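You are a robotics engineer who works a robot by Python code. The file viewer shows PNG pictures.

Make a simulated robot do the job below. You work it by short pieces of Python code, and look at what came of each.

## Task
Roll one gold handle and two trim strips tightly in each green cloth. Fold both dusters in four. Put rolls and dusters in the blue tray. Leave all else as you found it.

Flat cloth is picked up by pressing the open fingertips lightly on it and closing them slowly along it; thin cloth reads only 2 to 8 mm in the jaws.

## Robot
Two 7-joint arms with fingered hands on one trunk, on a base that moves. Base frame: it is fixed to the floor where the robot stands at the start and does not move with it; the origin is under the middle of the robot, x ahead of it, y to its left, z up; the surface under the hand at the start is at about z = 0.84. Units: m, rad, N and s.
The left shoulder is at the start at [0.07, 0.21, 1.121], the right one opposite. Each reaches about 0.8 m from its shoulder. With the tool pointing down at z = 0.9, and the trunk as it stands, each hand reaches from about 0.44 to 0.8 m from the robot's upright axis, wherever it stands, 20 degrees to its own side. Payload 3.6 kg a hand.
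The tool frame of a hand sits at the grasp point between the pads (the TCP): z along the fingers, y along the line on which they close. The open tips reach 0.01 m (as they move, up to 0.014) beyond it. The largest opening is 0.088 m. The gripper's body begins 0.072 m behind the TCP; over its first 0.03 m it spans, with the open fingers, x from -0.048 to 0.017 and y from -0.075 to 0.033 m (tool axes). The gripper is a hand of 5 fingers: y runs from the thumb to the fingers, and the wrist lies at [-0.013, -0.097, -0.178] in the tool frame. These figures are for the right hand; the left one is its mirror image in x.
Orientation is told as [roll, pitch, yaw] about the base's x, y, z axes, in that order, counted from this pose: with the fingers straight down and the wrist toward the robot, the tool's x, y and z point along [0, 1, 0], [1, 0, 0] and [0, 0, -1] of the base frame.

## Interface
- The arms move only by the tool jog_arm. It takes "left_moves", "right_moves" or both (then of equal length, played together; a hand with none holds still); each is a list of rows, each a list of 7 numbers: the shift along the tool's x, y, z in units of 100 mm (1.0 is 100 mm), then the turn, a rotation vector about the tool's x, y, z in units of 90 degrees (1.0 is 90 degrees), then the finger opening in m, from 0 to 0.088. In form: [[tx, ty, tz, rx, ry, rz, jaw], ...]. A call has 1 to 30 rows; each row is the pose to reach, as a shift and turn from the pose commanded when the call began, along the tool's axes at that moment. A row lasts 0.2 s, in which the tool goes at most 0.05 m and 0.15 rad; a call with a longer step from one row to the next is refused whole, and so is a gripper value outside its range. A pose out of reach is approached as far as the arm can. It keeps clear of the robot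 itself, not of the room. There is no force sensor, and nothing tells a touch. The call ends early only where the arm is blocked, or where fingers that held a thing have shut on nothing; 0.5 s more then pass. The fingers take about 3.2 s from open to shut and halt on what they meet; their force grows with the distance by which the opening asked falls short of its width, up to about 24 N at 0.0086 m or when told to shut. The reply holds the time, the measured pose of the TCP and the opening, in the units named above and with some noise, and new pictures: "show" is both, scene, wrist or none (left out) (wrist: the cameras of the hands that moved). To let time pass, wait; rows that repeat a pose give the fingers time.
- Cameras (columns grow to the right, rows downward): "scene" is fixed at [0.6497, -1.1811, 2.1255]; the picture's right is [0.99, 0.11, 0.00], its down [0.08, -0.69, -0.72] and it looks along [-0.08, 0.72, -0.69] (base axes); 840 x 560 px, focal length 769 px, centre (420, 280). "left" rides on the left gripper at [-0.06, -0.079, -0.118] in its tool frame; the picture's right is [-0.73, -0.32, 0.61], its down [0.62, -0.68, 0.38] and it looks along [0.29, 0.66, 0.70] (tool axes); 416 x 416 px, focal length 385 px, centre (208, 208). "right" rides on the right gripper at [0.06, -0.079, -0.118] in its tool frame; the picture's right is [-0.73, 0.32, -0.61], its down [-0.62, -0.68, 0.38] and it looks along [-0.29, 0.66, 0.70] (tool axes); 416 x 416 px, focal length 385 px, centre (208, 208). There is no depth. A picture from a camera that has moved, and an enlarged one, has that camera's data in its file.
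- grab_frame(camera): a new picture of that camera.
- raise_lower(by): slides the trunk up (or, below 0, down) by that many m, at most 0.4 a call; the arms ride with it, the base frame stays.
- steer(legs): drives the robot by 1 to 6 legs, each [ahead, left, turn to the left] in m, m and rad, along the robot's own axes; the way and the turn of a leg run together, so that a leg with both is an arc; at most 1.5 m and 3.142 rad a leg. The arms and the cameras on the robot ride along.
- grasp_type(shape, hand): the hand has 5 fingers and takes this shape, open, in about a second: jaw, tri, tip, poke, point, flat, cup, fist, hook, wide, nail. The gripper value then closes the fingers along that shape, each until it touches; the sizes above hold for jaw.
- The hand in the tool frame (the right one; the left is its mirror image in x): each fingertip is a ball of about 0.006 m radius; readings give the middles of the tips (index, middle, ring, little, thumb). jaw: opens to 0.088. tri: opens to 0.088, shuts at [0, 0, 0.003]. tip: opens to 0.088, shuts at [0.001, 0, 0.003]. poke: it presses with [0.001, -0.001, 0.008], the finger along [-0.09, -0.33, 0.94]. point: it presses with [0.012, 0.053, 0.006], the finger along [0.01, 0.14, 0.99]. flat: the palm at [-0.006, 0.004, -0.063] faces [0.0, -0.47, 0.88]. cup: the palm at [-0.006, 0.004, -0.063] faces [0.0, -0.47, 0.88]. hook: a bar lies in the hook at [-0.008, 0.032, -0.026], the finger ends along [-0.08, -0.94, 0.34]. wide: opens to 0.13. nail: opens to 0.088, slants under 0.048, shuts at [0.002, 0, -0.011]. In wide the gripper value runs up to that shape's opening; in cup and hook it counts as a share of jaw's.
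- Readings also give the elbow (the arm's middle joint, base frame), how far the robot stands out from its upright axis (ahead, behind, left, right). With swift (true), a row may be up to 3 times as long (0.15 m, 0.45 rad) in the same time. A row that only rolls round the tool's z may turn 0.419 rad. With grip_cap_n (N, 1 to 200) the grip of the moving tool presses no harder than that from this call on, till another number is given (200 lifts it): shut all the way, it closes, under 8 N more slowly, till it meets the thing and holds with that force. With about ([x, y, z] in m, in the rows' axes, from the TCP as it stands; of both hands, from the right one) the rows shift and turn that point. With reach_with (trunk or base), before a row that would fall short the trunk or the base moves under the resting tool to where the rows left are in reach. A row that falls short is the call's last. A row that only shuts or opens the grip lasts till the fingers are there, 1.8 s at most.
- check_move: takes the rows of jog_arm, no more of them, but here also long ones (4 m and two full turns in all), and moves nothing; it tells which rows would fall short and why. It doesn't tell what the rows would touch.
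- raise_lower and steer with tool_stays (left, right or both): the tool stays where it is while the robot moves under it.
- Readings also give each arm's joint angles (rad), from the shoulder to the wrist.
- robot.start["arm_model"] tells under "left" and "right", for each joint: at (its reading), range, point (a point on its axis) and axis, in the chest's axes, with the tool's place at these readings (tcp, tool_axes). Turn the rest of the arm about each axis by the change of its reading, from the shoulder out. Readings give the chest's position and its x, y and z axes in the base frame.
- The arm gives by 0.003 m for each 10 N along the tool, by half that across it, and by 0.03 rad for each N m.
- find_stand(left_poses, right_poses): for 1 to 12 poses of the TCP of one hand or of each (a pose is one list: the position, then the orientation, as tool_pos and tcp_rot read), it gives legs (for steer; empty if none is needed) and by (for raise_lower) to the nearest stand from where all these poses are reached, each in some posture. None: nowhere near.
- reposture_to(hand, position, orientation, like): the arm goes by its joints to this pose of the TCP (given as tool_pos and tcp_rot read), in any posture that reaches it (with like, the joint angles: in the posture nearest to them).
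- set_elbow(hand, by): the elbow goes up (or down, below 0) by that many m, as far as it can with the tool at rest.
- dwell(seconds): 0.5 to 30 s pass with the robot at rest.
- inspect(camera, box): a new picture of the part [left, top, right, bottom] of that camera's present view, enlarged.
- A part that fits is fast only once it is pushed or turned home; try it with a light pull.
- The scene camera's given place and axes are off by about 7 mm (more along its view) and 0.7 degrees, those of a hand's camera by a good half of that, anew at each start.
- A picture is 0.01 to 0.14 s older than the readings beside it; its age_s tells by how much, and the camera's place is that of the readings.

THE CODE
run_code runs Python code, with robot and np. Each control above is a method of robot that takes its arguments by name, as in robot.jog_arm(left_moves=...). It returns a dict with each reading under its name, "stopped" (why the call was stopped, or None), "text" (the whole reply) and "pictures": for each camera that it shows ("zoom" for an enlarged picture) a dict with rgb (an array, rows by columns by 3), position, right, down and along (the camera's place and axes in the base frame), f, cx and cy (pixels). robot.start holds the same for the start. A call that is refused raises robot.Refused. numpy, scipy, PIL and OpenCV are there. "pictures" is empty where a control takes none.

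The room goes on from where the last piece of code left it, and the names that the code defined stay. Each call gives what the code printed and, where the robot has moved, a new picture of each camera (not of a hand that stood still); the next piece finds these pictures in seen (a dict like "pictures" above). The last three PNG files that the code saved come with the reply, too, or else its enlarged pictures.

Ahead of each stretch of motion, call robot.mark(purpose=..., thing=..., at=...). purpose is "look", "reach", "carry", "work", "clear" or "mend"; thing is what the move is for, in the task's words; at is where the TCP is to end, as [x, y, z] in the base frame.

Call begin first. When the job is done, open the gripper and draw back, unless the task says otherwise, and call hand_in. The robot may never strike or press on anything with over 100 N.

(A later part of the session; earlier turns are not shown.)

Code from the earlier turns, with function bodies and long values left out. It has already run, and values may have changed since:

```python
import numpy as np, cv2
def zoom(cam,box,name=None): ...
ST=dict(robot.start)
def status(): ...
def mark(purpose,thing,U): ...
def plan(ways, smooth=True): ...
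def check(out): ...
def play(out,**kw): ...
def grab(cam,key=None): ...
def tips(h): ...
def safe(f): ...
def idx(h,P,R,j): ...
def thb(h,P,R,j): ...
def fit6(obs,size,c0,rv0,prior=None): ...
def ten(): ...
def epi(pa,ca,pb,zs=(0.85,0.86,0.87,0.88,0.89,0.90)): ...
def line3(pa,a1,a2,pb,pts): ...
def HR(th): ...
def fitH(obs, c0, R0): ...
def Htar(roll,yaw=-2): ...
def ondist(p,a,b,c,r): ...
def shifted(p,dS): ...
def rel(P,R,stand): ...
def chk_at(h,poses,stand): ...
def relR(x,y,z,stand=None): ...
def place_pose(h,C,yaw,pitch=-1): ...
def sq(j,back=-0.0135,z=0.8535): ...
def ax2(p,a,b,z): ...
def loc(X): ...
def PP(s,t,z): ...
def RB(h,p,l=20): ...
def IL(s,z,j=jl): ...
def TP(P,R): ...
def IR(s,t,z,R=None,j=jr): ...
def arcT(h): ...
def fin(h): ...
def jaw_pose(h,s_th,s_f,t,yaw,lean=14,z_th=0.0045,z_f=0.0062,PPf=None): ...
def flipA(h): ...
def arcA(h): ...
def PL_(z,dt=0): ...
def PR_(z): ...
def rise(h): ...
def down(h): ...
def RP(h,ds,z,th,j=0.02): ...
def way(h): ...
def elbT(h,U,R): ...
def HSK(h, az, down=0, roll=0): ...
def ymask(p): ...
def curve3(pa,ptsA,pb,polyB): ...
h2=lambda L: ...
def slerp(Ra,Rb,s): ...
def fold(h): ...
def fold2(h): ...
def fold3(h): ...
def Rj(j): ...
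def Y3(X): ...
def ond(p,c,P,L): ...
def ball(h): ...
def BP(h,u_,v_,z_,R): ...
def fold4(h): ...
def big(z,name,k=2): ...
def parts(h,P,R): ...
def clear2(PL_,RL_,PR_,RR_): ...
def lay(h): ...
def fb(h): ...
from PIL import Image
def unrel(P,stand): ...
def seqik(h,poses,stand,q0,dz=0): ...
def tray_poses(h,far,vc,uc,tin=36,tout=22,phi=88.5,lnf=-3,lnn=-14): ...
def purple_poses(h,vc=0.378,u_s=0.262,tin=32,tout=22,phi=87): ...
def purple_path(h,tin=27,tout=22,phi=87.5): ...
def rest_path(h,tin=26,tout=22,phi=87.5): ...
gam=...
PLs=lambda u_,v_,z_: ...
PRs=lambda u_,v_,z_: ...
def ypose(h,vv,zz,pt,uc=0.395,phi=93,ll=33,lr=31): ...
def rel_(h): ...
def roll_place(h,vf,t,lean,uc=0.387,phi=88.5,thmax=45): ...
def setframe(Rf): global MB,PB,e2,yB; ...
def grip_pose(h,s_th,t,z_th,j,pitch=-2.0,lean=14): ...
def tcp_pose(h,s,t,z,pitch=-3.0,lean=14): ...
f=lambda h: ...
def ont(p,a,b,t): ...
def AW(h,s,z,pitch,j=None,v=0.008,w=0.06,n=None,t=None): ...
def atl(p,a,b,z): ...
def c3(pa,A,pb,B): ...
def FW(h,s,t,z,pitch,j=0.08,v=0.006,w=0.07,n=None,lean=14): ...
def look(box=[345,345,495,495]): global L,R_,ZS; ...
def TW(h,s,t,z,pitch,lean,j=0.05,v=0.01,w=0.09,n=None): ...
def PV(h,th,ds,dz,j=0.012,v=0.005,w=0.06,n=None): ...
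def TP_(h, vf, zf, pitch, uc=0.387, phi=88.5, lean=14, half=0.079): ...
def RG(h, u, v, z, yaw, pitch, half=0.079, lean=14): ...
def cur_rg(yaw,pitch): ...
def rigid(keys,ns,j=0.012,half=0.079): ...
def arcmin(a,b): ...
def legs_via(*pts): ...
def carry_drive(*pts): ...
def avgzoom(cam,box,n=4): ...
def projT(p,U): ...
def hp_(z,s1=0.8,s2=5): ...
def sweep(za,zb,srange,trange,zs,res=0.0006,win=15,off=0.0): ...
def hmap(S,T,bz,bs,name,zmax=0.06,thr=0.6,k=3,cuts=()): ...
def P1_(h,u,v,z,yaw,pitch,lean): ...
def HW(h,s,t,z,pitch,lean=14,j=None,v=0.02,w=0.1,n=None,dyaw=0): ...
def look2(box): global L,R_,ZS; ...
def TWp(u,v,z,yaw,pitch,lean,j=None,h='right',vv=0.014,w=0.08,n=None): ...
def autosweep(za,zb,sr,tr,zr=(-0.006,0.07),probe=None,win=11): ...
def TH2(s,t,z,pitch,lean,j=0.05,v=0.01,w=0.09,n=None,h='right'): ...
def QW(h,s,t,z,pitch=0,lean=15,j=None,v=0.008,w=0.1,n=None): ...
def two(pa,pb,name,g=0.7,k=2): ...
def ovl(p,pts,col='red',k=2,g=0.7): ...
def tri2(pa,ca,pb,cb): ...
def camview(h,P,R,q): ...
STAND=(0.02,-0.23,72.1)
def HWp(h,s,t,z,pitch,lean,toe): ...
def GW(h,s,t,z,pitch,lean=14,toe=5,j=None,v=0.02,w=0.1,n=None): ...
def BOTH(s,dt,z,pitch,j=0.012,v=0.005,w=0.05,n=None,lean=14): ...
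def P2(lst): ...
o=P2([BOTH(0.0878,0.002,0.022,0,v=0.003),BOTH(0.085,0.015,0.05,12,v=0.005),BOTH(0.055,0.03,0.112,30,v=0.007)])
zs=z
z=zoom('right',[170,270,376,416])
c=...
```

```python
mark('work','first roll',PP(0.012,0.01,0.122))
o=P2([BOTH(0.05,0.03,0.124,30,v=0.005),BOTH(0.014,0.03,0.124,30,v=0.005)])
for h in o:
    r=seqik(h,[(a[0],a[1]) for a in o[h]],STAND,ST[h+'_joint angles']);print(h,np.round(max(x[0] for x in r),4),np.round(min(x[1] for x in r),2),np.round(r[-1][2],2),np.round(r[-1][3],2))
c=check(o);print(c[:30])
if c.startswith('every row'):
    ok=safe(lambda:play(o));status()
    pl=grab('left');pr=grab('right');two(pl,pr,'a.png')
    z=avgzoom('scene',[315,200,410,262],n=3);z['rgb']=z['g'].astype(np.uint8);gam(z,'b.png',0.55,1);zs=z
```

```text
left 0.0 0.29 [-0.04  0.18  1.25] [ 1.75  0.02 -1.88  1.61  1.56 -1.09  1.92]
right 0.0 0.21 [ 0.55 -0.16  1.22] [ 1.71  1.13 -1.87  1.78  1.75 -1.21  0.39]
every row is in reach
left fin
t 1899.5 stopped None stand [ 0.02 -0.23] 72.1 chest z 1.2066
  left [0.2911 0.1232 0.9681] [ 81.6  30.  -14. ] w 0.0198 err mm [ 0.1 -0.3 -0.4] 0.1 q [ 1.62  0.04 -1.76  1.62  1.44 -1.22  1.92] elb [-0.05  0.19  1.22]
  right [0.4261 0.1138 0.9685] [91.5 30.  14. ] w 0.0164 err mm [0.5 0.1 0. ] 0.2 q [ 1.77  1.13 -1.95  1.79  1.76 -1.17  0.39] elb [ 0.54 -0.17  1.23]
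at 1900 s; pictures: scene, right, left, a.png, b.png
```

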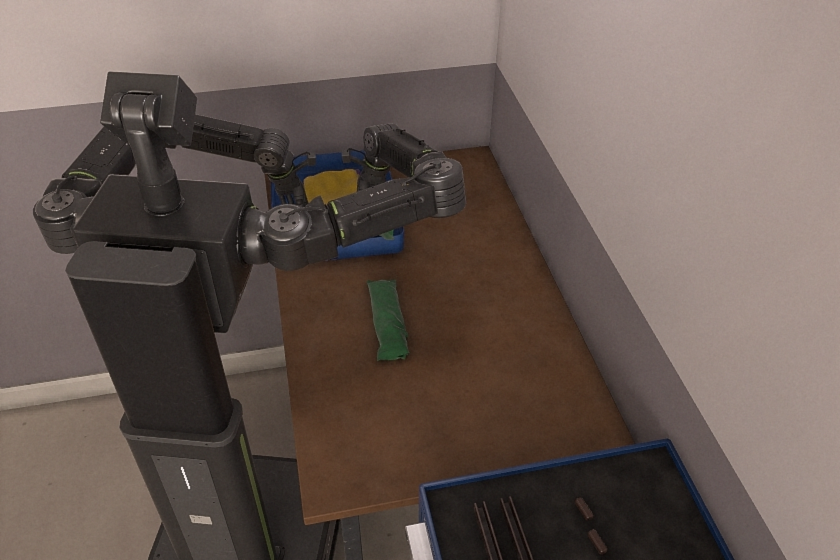

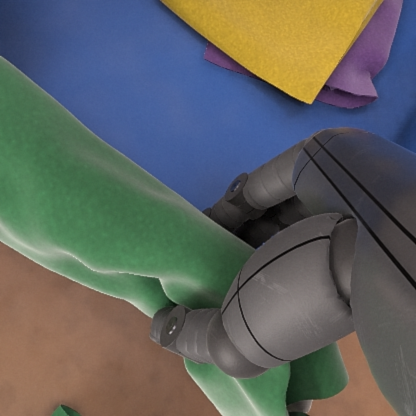

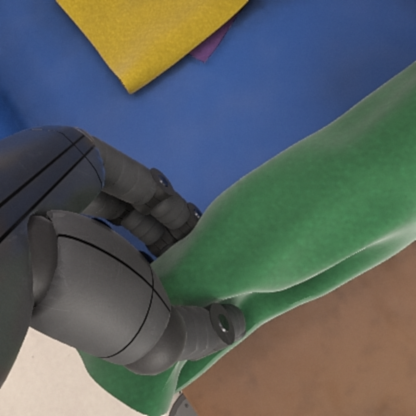

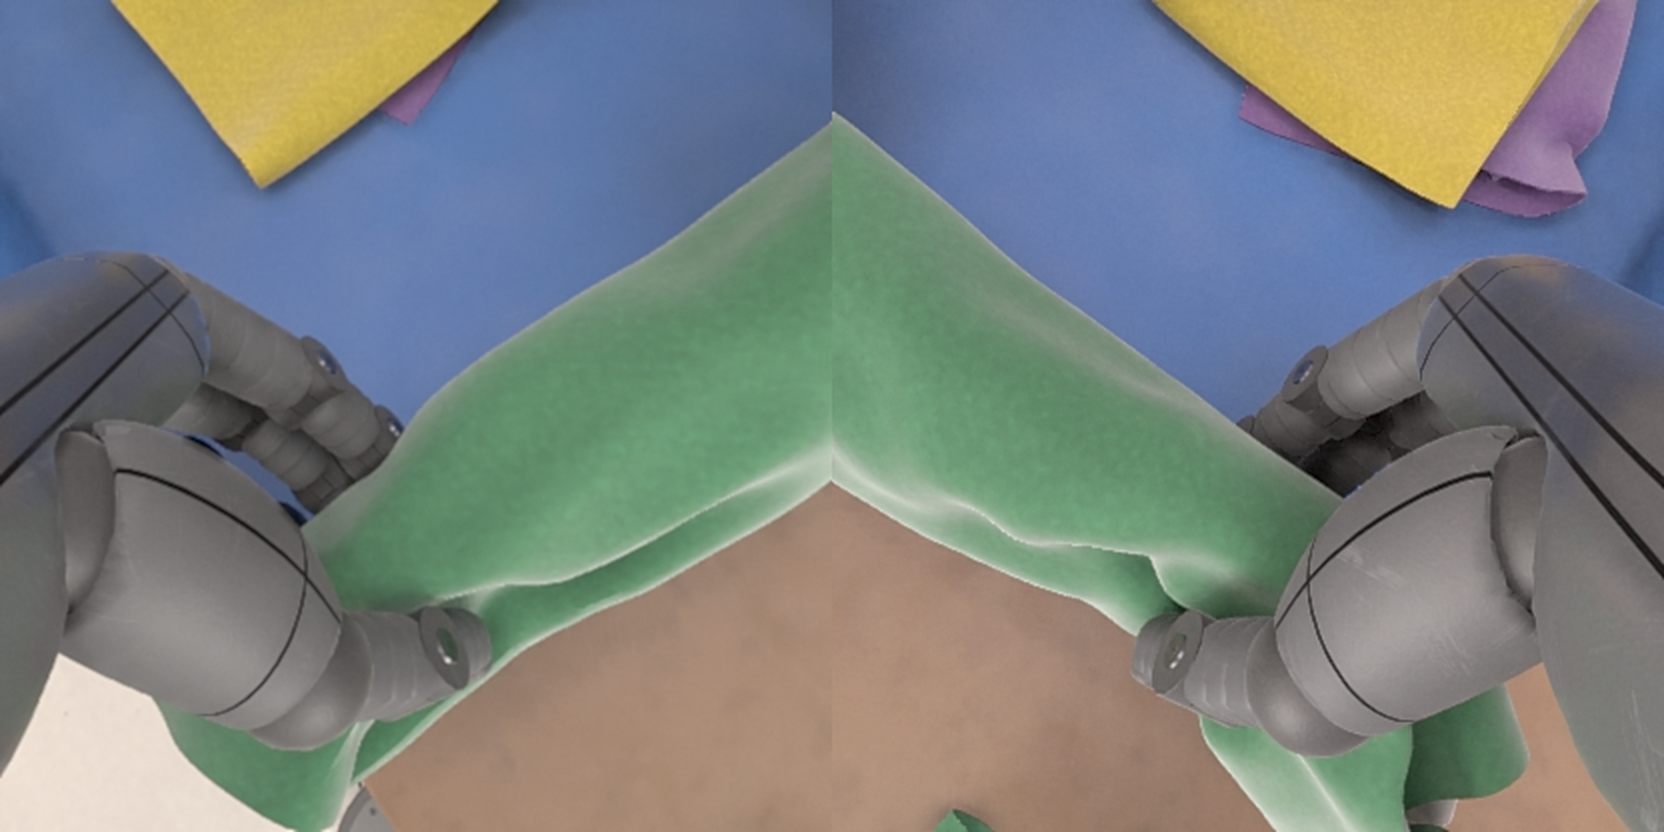

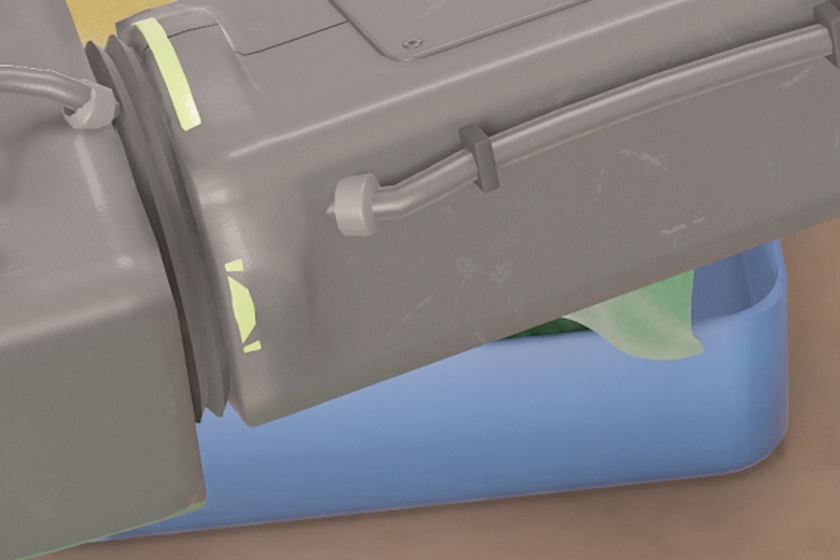

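```python
lst=[BOTH(0.006,0.03,0.168,30,v=0.008),BOTH(-0.030,0.03,0.168,30,v=0.007),BOTH(-0.028,0.03,0.134,30,v=0.007),BOTH(0.030,0.03,0.110,28,v=0.006),BOTH(0.046,0.03,0.070,25,v=0.006)]
o=P2(lst)
o2=P2(lst+[BOTH(0.043,0.03,0.035,20),BOTH(0.041,0.03,0.017,12)])
print(min(clear2(a[0],a[1],b[0],b[1])[0] for a,b in zip(o2['left'],o2['right'])))
for h in o2:
    r=seqik(h,[(a[0],a[1]) for a in o2[h]],STAND,ST[h+'_joint angles']);print(h,np.round(max(x[0] for x in r),4),np.round([x[1] for x in r][::4],2),np.round(r[-1][1],2),np.round(r[-1][2],2),np.round(r[-1][3],2))
print(check(o2)[:200])
```

```text
(0.077, 'cam', 'cam')
left 0.0 [0.3  0.31 0.33 0.34 0.35 0.34 0.33 0.33 0.33 0.33 0.31 0.29] 0.24 [-0.03  0.18  1.15] [ 1.43 -0.01 -1.93  1.59  0.89 -1.18  2.12]
right 0.0 [0.21 0.15 0.14 0.14 0.18 0.21 0.24 0.27 0.32 0.36 0.42 0.51] 0.64 [ 0.54 -0.19  1.14] [ 1.13  1.17 -1.52  1.76  1.41 -0.78  0.34]
every row is in reach
left fingertips at the last pose, as now bent (base frame): [[0.232, 0.254, 0.855], [0.219, 0.25, 0.853], [0.206, 0.242, 0.853], [0.191, 0.241, 0.86], [0.233, 0.219, 0.862]]
righ
at 1900 s; pictures: scene
```

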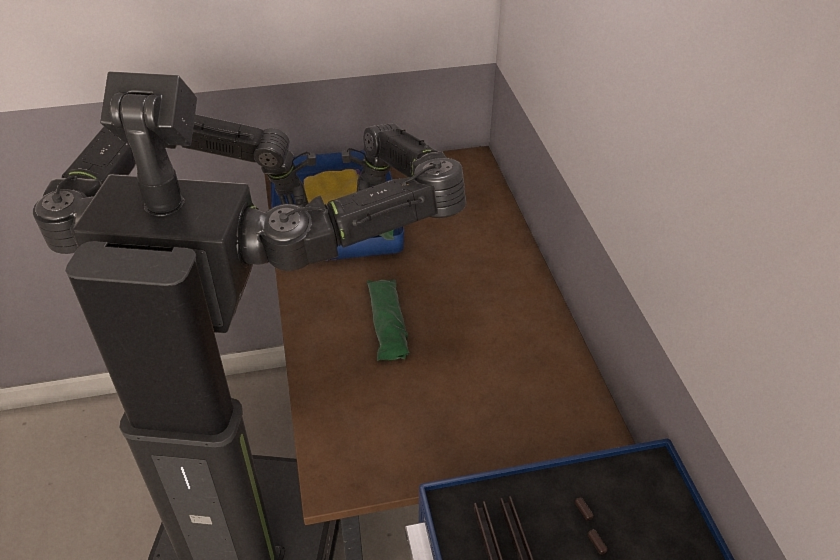

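```python
mark('work','first roll',PP(0.046,0.01,0.07))
o=P2(lst)
ok=safe(lambda:play(o));status()
pl=grab('left');pr=grab('right');two(pl,pr,'a.png')
z=avgzoom('scene',[315,200,410,262],n=2);z['rgb']=z['g'].astype(np.uint8);gam(z,'b.png',0.55,1);zs=z
```

```text
t 1908.3 stopped None stand [ 0.02 -0.23] 72.1 chest z 1.2061
  left [0.2929 0.1555 0.9147] [ 81.8  25.1 -14. ] w 0.0195 err mm [0.  0.1 0.2] 0.2 q [ 1.61  0.01 -1.92  1.54  1.35 -1.07  1.92] elb [-0.04  0.19  1.21]
  right [0.4277 0.1456 0.9146] [91.5 24.9 13.9] w 0.0161 err mm [ 0.2 -0.   0.1] 0.2 q [ 1.66  1.05 -2.    1.69  1.72 -0.96  0.34] elb [ 0.54 -0.14  1.21]
at 1908 s; pictures: scene, right, left, a.png, b.png
```

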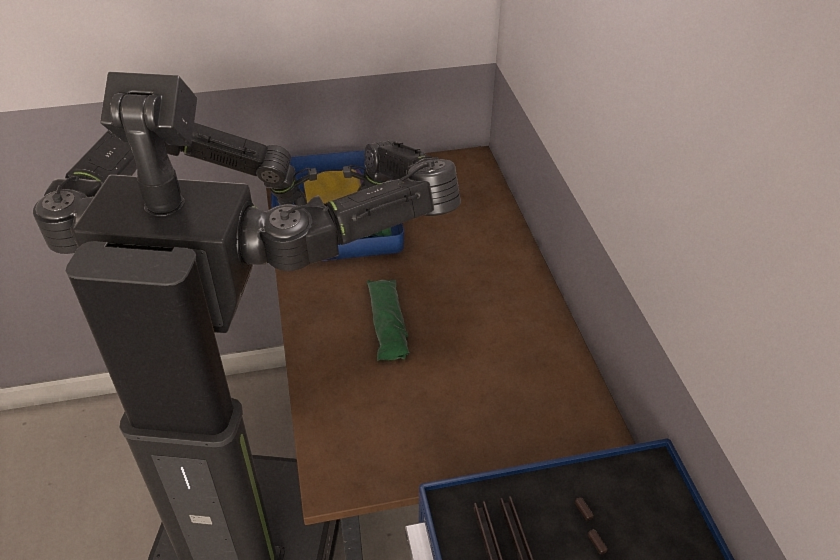

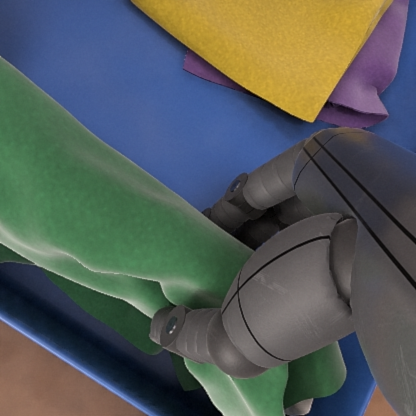

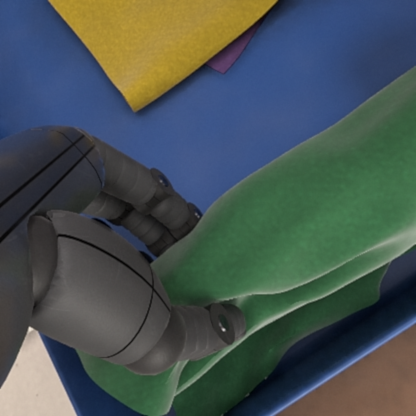

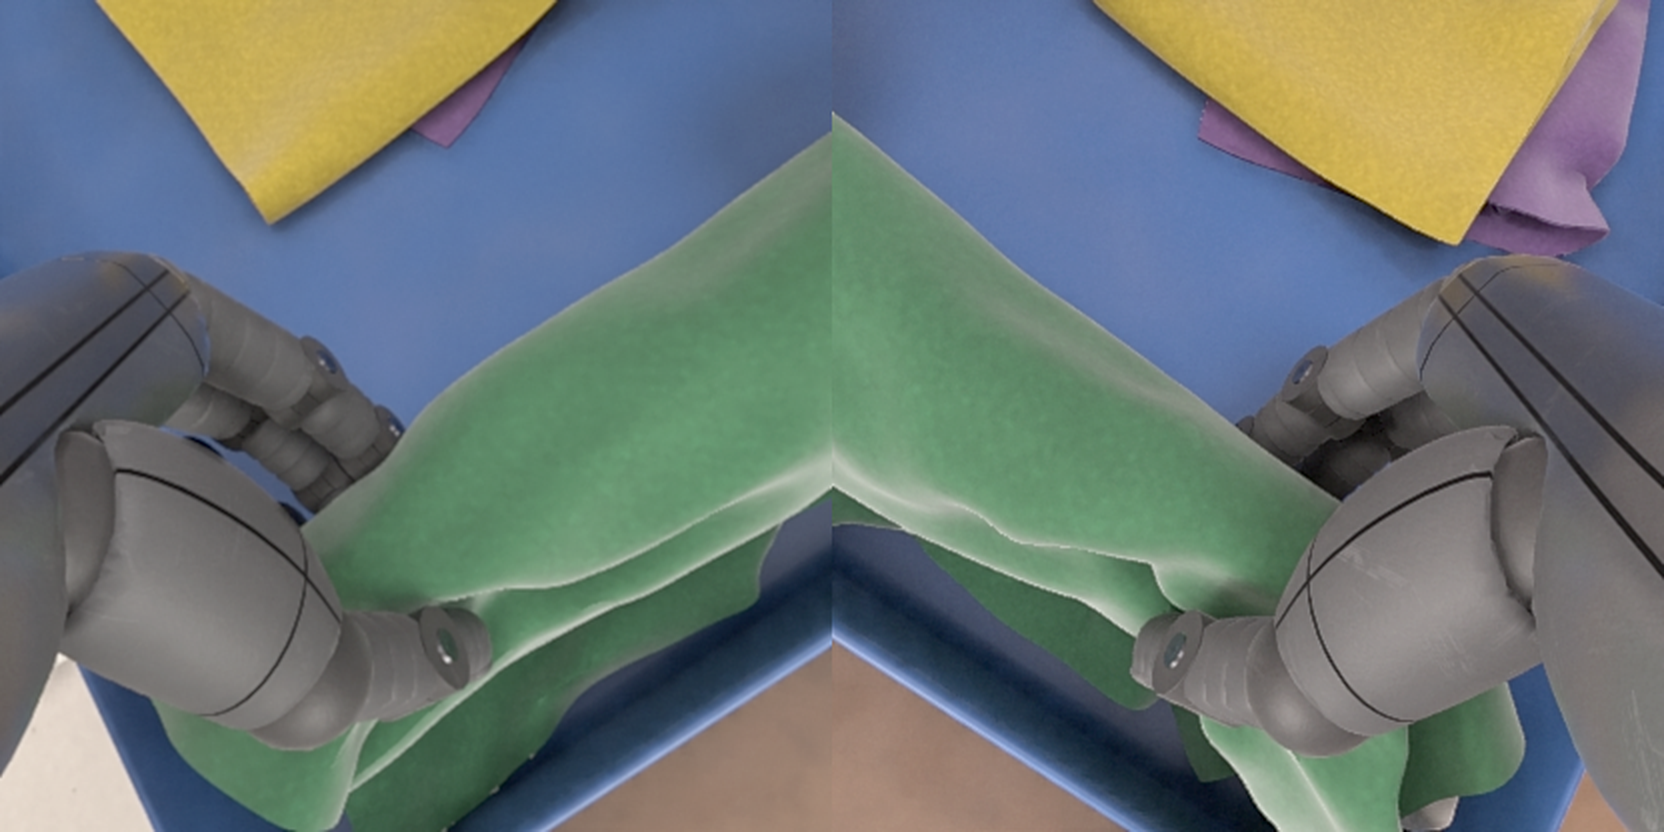

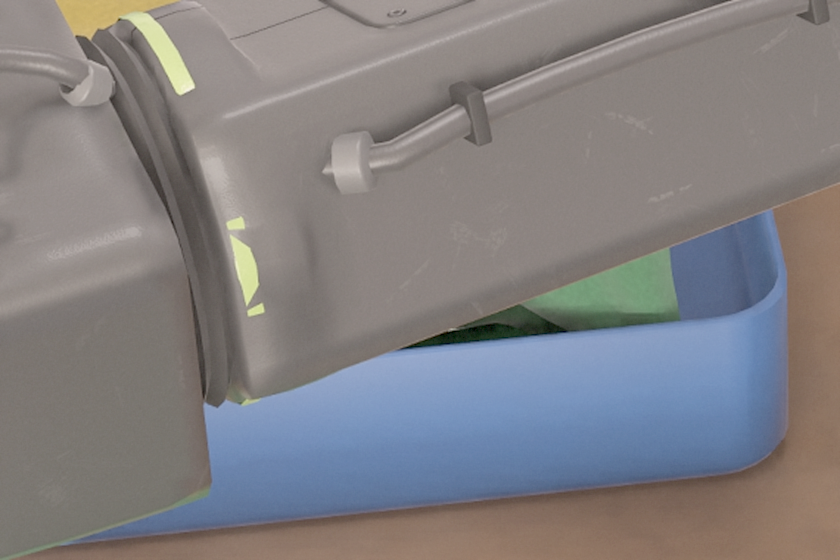

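```python
mark('work','first roll',PP(0.07,0.01,0.012))
lst=[BOTH(0.066,0.03,0.046,28,v=0.005),BOTH(0.081,0.03,0.0225,28,v=0.004),BOTH(0.077,0.03,0.0165,12,w=0.05),BOTH(0.071,0.03,0.0115,-6,w=0.05)]
o=P2(lst)
for h in o:
    r=seqik(h,[(a[0],a[1]) for a in o[h]],STAND,ST[h+'_joint angles']);print(h,np.round(max(x[0] for x in r),4),np.round([x[1] for x in r][::4],2),np.round(r[-1][1],2),np.round(r[-1][2],2),np.round(r[-1][3],2))
c=check(o);print(c[:30])
if c.startswith('every row'):
    ok=safe(lambda:play(o));status()
    for h in('left','right'): print(loc(tips(h)))
    pl=grab('left');pr=grab('right');two(pl,pr,'a.png')
```

```text
left 0.0001 [0.34 0.33 0.33 0.34 0.32 0.25 0.14] 0.08 [-0.03  0.17  1.13] [ 1.37 -0.04 -1.99  1.6   0.52 -1.33  2.24]
right 0.0 [0.36 0.33 0.33 0.35 0.48 0.67 0.77] 0.74 [ 0.54 -0.21  1.13] [ 0.93  1.2  -1.39  1.78  1.25 -0.43  0.34]
every row is in reach
left fin
t 1914.3 stopped None stand [ 0.02 -0.23] 72.1 chest z 1.2051
  left [0.2933 0.1801 0.8579] [ 81.5  -5.9 -14.2] w 0.0198 err mm [-1.  -0.2  1.9] 0.3 q [ 1.37 -0.03 -1.98  1.61  0.52 -1.33  2.24] elb [-0.03  0.17  1.13]
  right [0.429  0.171  0.8604] [91.6 -6.3 14.2] w 0.017 err mm [0.1 0.4 4.4] 0.4 q [ 1.42  1.19 -1.99  1.79  1.24 -0.25  0.5 ] elb [ 0.54 -0.19  1.17]
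[[0.0899 0.0717 0.0131]
 [0.0906 0.0853 0.0099]
 [0.0854 0.1001 0.0089]
 [0.0873 0.1156 0.0157]
 [0.0567 0.0789 0.0088]]
[[ 0.0854 -0.0489  0.0154]
 [ 0.085  -0.064   0.0126]
 [ 0.0859 -0.0781  0.012 ]
 [ 0.0866 -0.092   0.0187]
 [ 0.0527 -0.0556  0.0117]]
at 1914 s; pictures: scene, right, left, a.png
```

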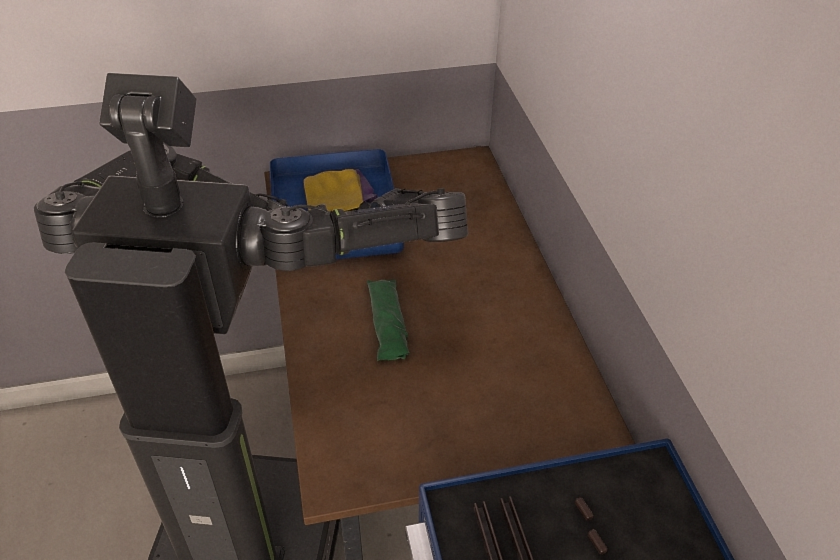

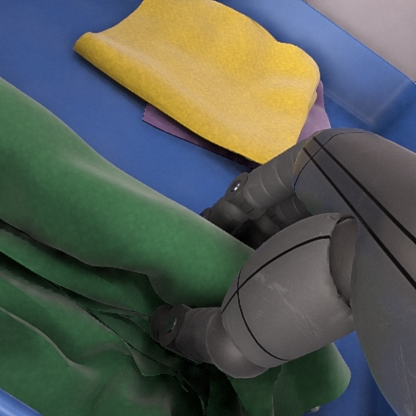

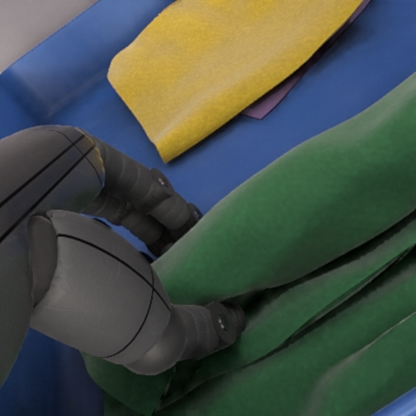

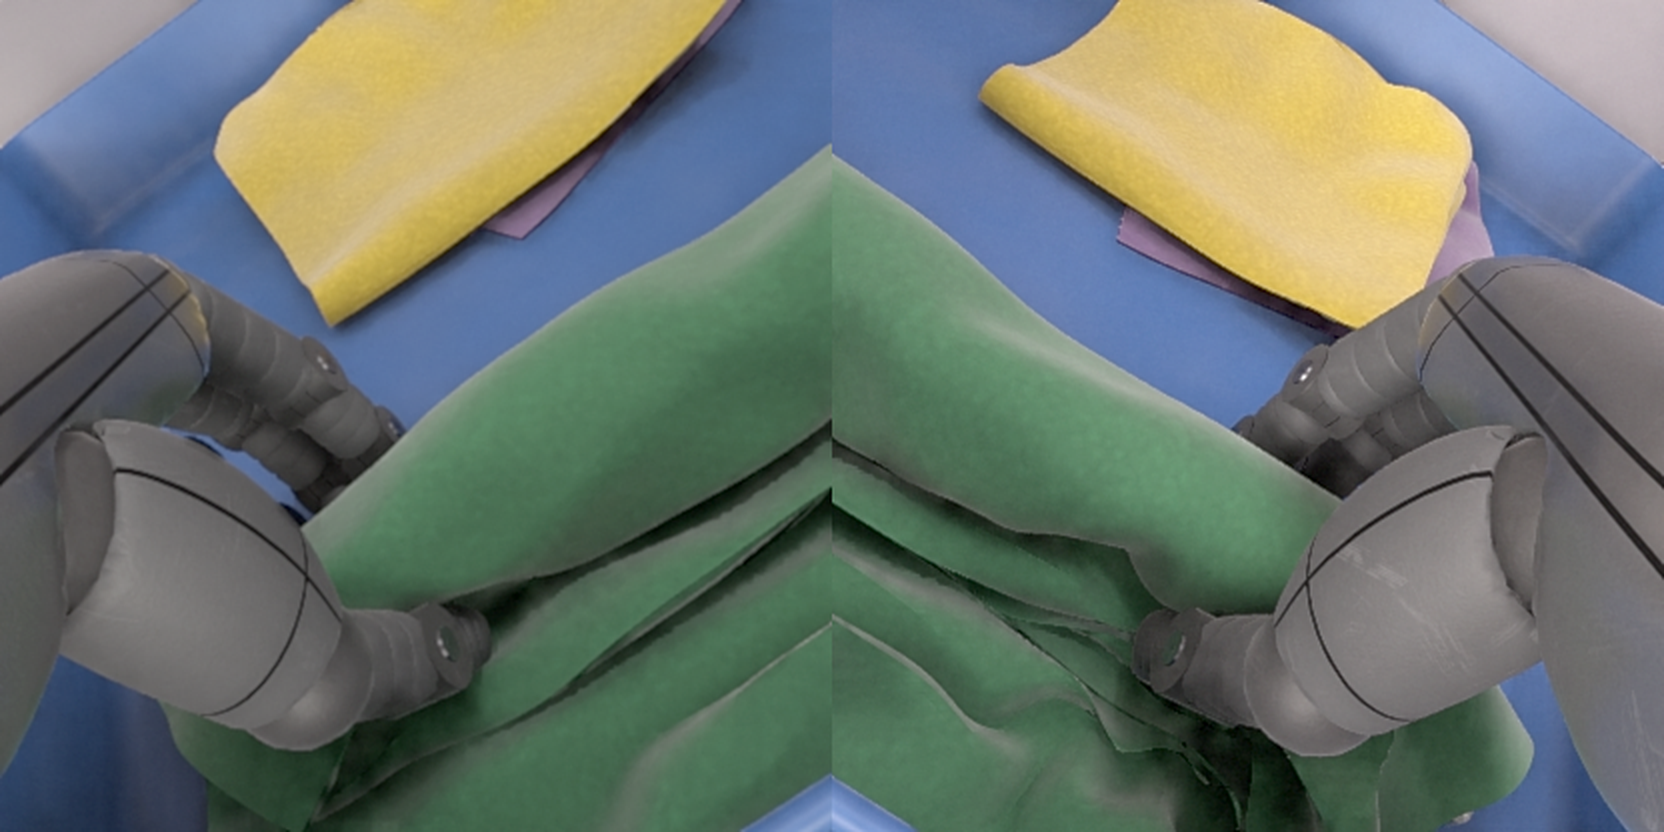

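```python
z=avgzoom('left',[230,230,416,416],n=3);z['rgb']=z['g'].astype(np.uint8);gam(z,'a.png',0.5,2);zl=z
z=avgzoom('right',[0,200,216,416],n=3);z['rgb']=z['g'].astype(np.uint8);gam(z,'b.png',0.5,2);zr=z
z=avgzoom('left',[60,296,260,416],n=3);z['rgb']=z['g'].astype(np.uint8);gam(z,'c.png',0.5,2)
```

```text
at 1917 s; pictures: a.png, b.png, c.png
```

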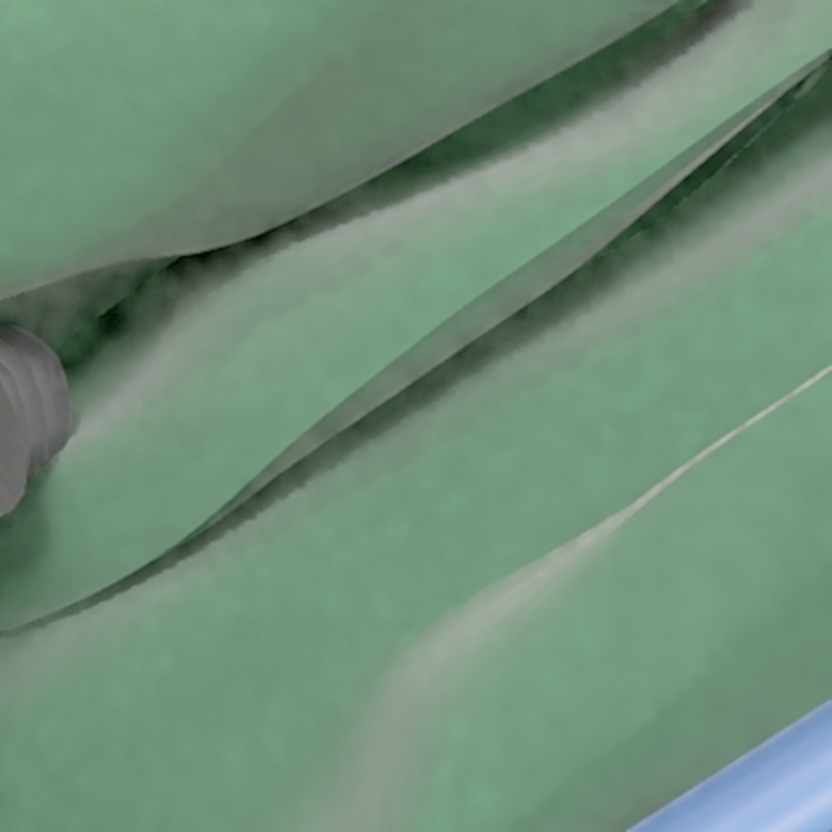

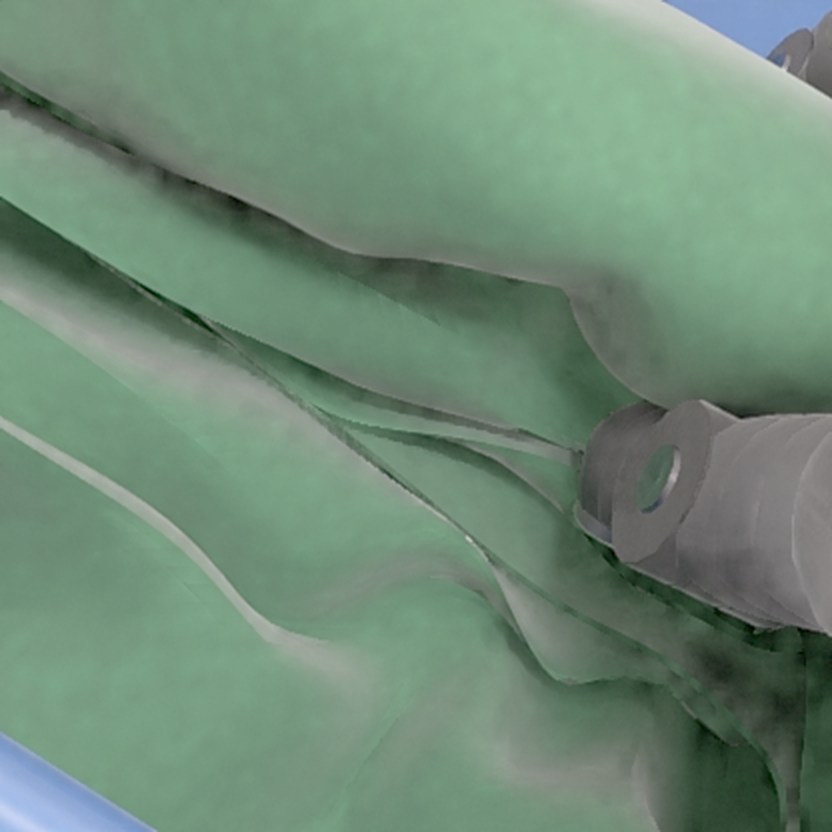

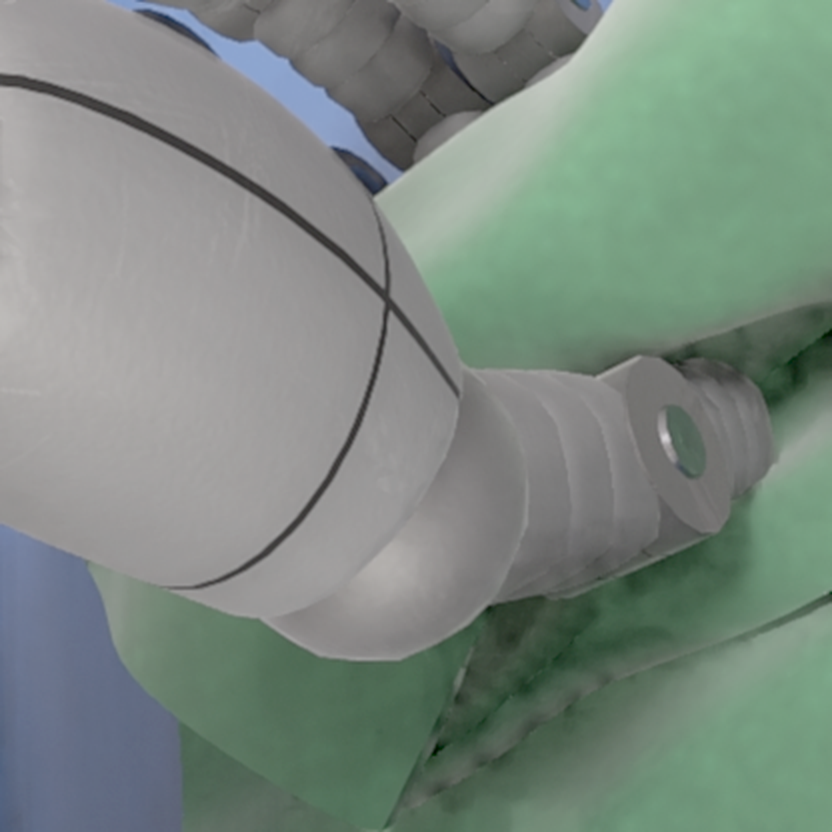

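```python
mark('mend','first roll',PP(0.116,0.01,0.023))
o=P2([BOTH(0.076,0.03,0.020,0,v=0.004),BOTH(0.108,0.03,0.027,20,v=0.005),BOTH(0.116,0.03,0.0235,25,v=0.004)])
c=check(o);print(c[:30])
if c.startswith('every row'):
    ok=safe(lambda:play(o));status()
    for h in('left','right'): print(loc(tips(h)))
    pl=grab('left');pr=grab('right')
    pts3=[(s,t,0.002) for s in np.arange(0.0,0.121,0.02) for t in np.arange(-0.14,0.15,0.02)]
    a=ovl(pl,pts3);b=ovl(pr,pts3);c=Image.new('RGB',(a.width*2,a.height));c.paste(a,(0,0));c.paste(b,(a.width,0));c.save('a.png')
    z=avgzoom('scene',[315,200,410,262],n=2);z['rgb']=z['g'].astype(np.uint8);gam(z,'b.png',0.55,1);zs=z
```

```text
every row is in reach
left fin
t 1920.2 stopped None stand [ 0.02 -0.23] 72.1 chest z 1.2049
  left [0.2966 0.2255 0.8678] [ 81.7  24.9 -13.9] w 0.0186 err mm [-0.3  0.2 -0.2] 0.1 q [ 1.36  0.02 -1.74  1.22  1.21 -1.11  1.6 ] elb [-0.04  0.18  1.14]
  right [0.4315 0.2158 0.8681] [91.4 25.  13.9] w 0.0167 err mm [-0.   0.3  0.1] 0.3 q [ 1.52  0.79 -1.97  1.3   1.86 -0.9   0.18] elb [ 0.5  -0.07  1.18]
[[0.1326 0.0714 0.0134]
 [0.1318 0.0851 0.011 ]
 [0.1259 0.0998 0.013 ]
 [0.1322 0.115  0.0192]
 [0.1016 0.079  0.0274]]
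[[ 0.1278 -0.0491  0.015 ]
 [ 0.1262 -0.0643  0.0135]
 [ 0.1268 -0.0784  0.0133]
 [ 0.131  -0.0919  0.0193]
 [ 0.0979 -0.0554  0.0291]]
at 1920 s; pictures: scene, right, left, a.png, b.png
```

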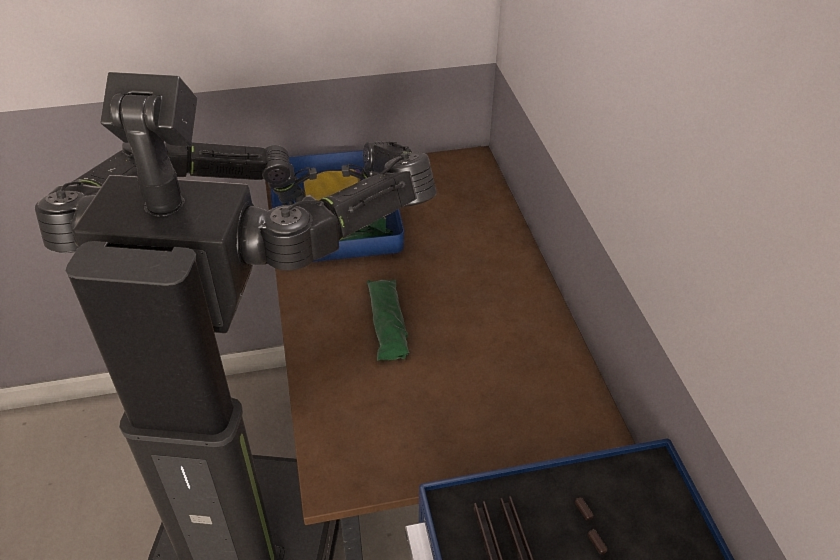

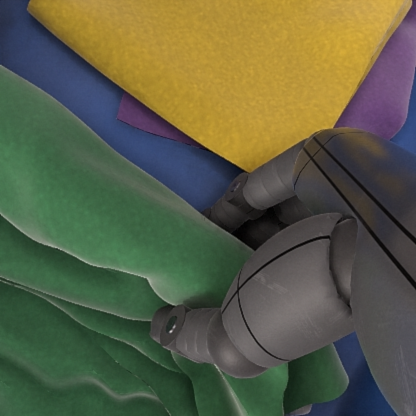

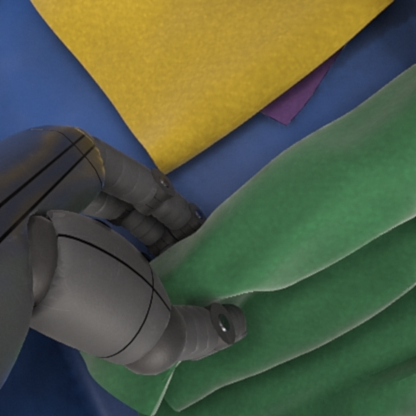

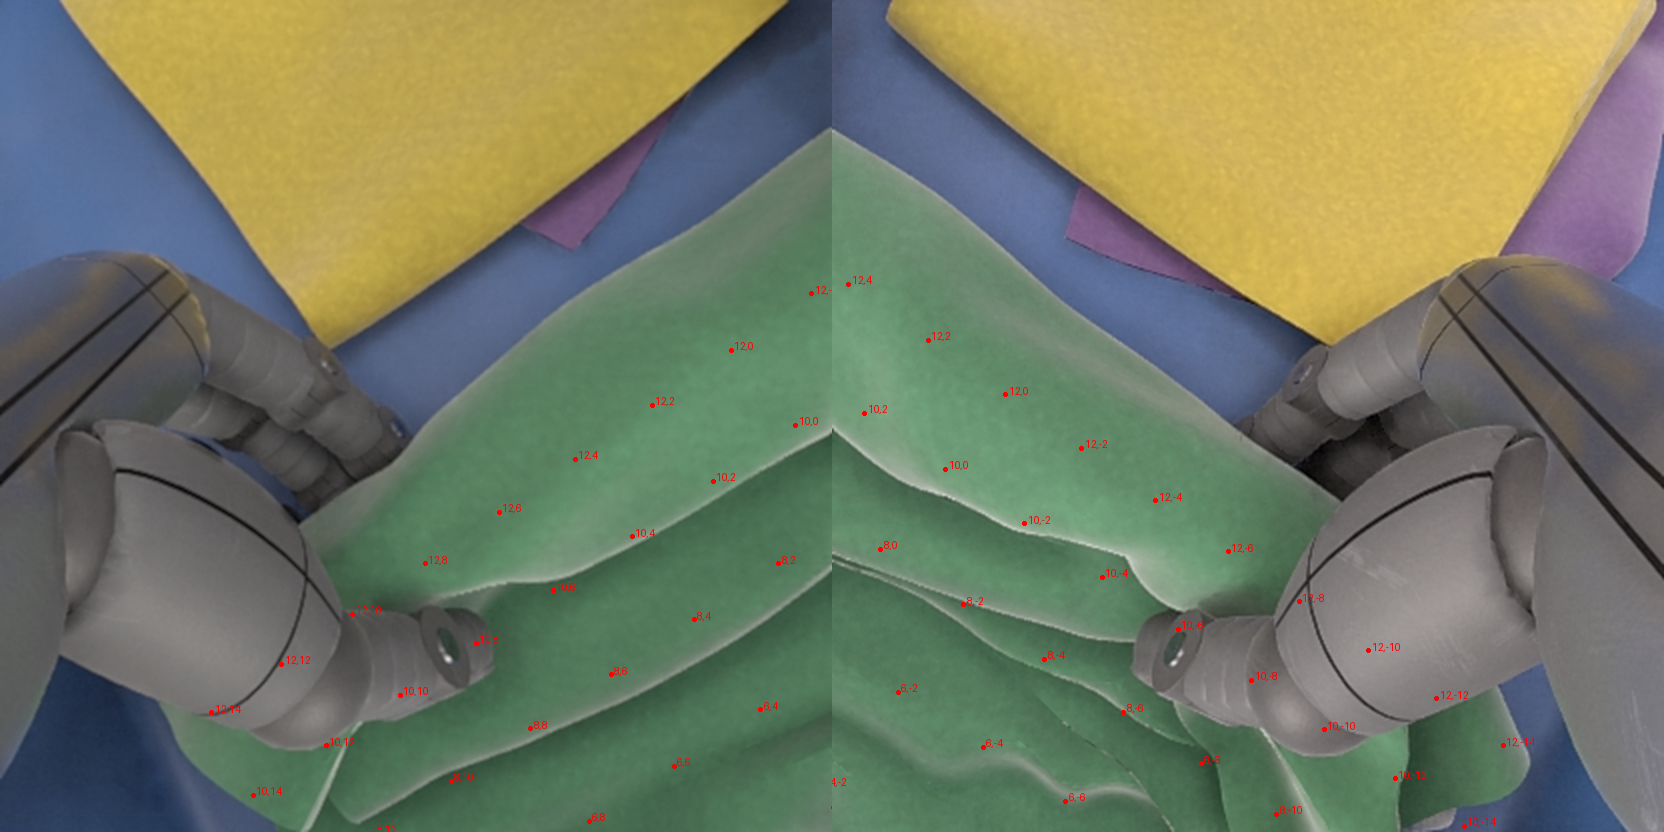

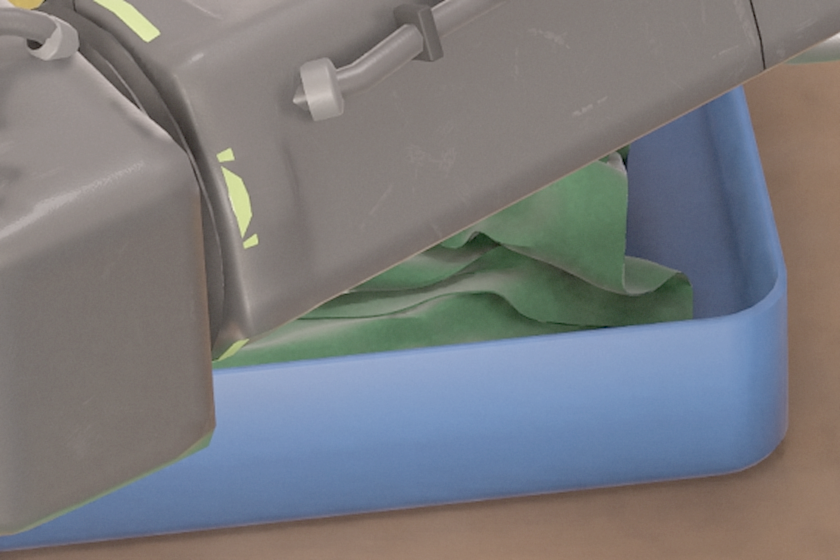

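```python
mark('clear','first roll',PP(0.08,0.005,0.14))
o=P2([BOTH(0.120,0.03,0.029,25,j=0.040,n=6),BOTH(0.116,0.03,0.062,25,j=0.046,v=0.007),
      (GW('left',0.080,0.084,0.145,28,14,3,j=0.046,v=0.018),GW('right',0.080,-0.072,0.145,28,14,3,j=0.046,v=0.018))])
c=check(o);print(c[:30])
if c.startswith('every row'):
    ok=safe(lambda:play(o));status()
    pl=grab('left');pr=grab('right');two(pl,pr,'a.png')
    za=avgzoom('left',[116,116,416,416]);zb=avgzoom('right',[0,116,300,416])
    S,T,bz,bs=autosweep(za,zb,(0.0,0.18),(-0.15,0.14),zr=(-0.006,0.06),probe=((0.06,0.14),(-0.03,0.04)))
    hmap(S,T,bz,bs,'h.png',cuts=(0.08,0.05,0.01,-0.03,-0.07),thr=0.55,zmax=0.05,k=2)
    z=avgzoom('scene',[315,190,410,252],n=2);z['rgb']=z['g'].astype(np.uint8);gam(z,'b.png',0.55,1);zs=z
```

```text
every row is in reach
left fin
t 1924.0 stopped None stand [ 0.02 -0.23] 72.1 chest z 1.2059
  left [0.2883 0.1879 0.9896] [ 83.8  27.8 -14. ] w 0.045 err mm [-0.4 -0.8  0.1] 0.2 q [ 1.67  0.08 -1.75  1.48  1.5  -1.22  1.77] elb [-0.06  0.19  1.23]
  right [0.4445 0.1794 0.9894] [89.8 28.  14. ] w 0.045 err mm [ 0.  -0.3 -0.1] 0.1 q [ 1.8   0.95 -1.97  1.51  1.88 -1.17  0.28] elb [ 0.53 -0.12  1.24]
match [ 0.9193 -0.0012]
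at 1924 s; pictures: scene, right, left, a.png, h.png, b.png
```

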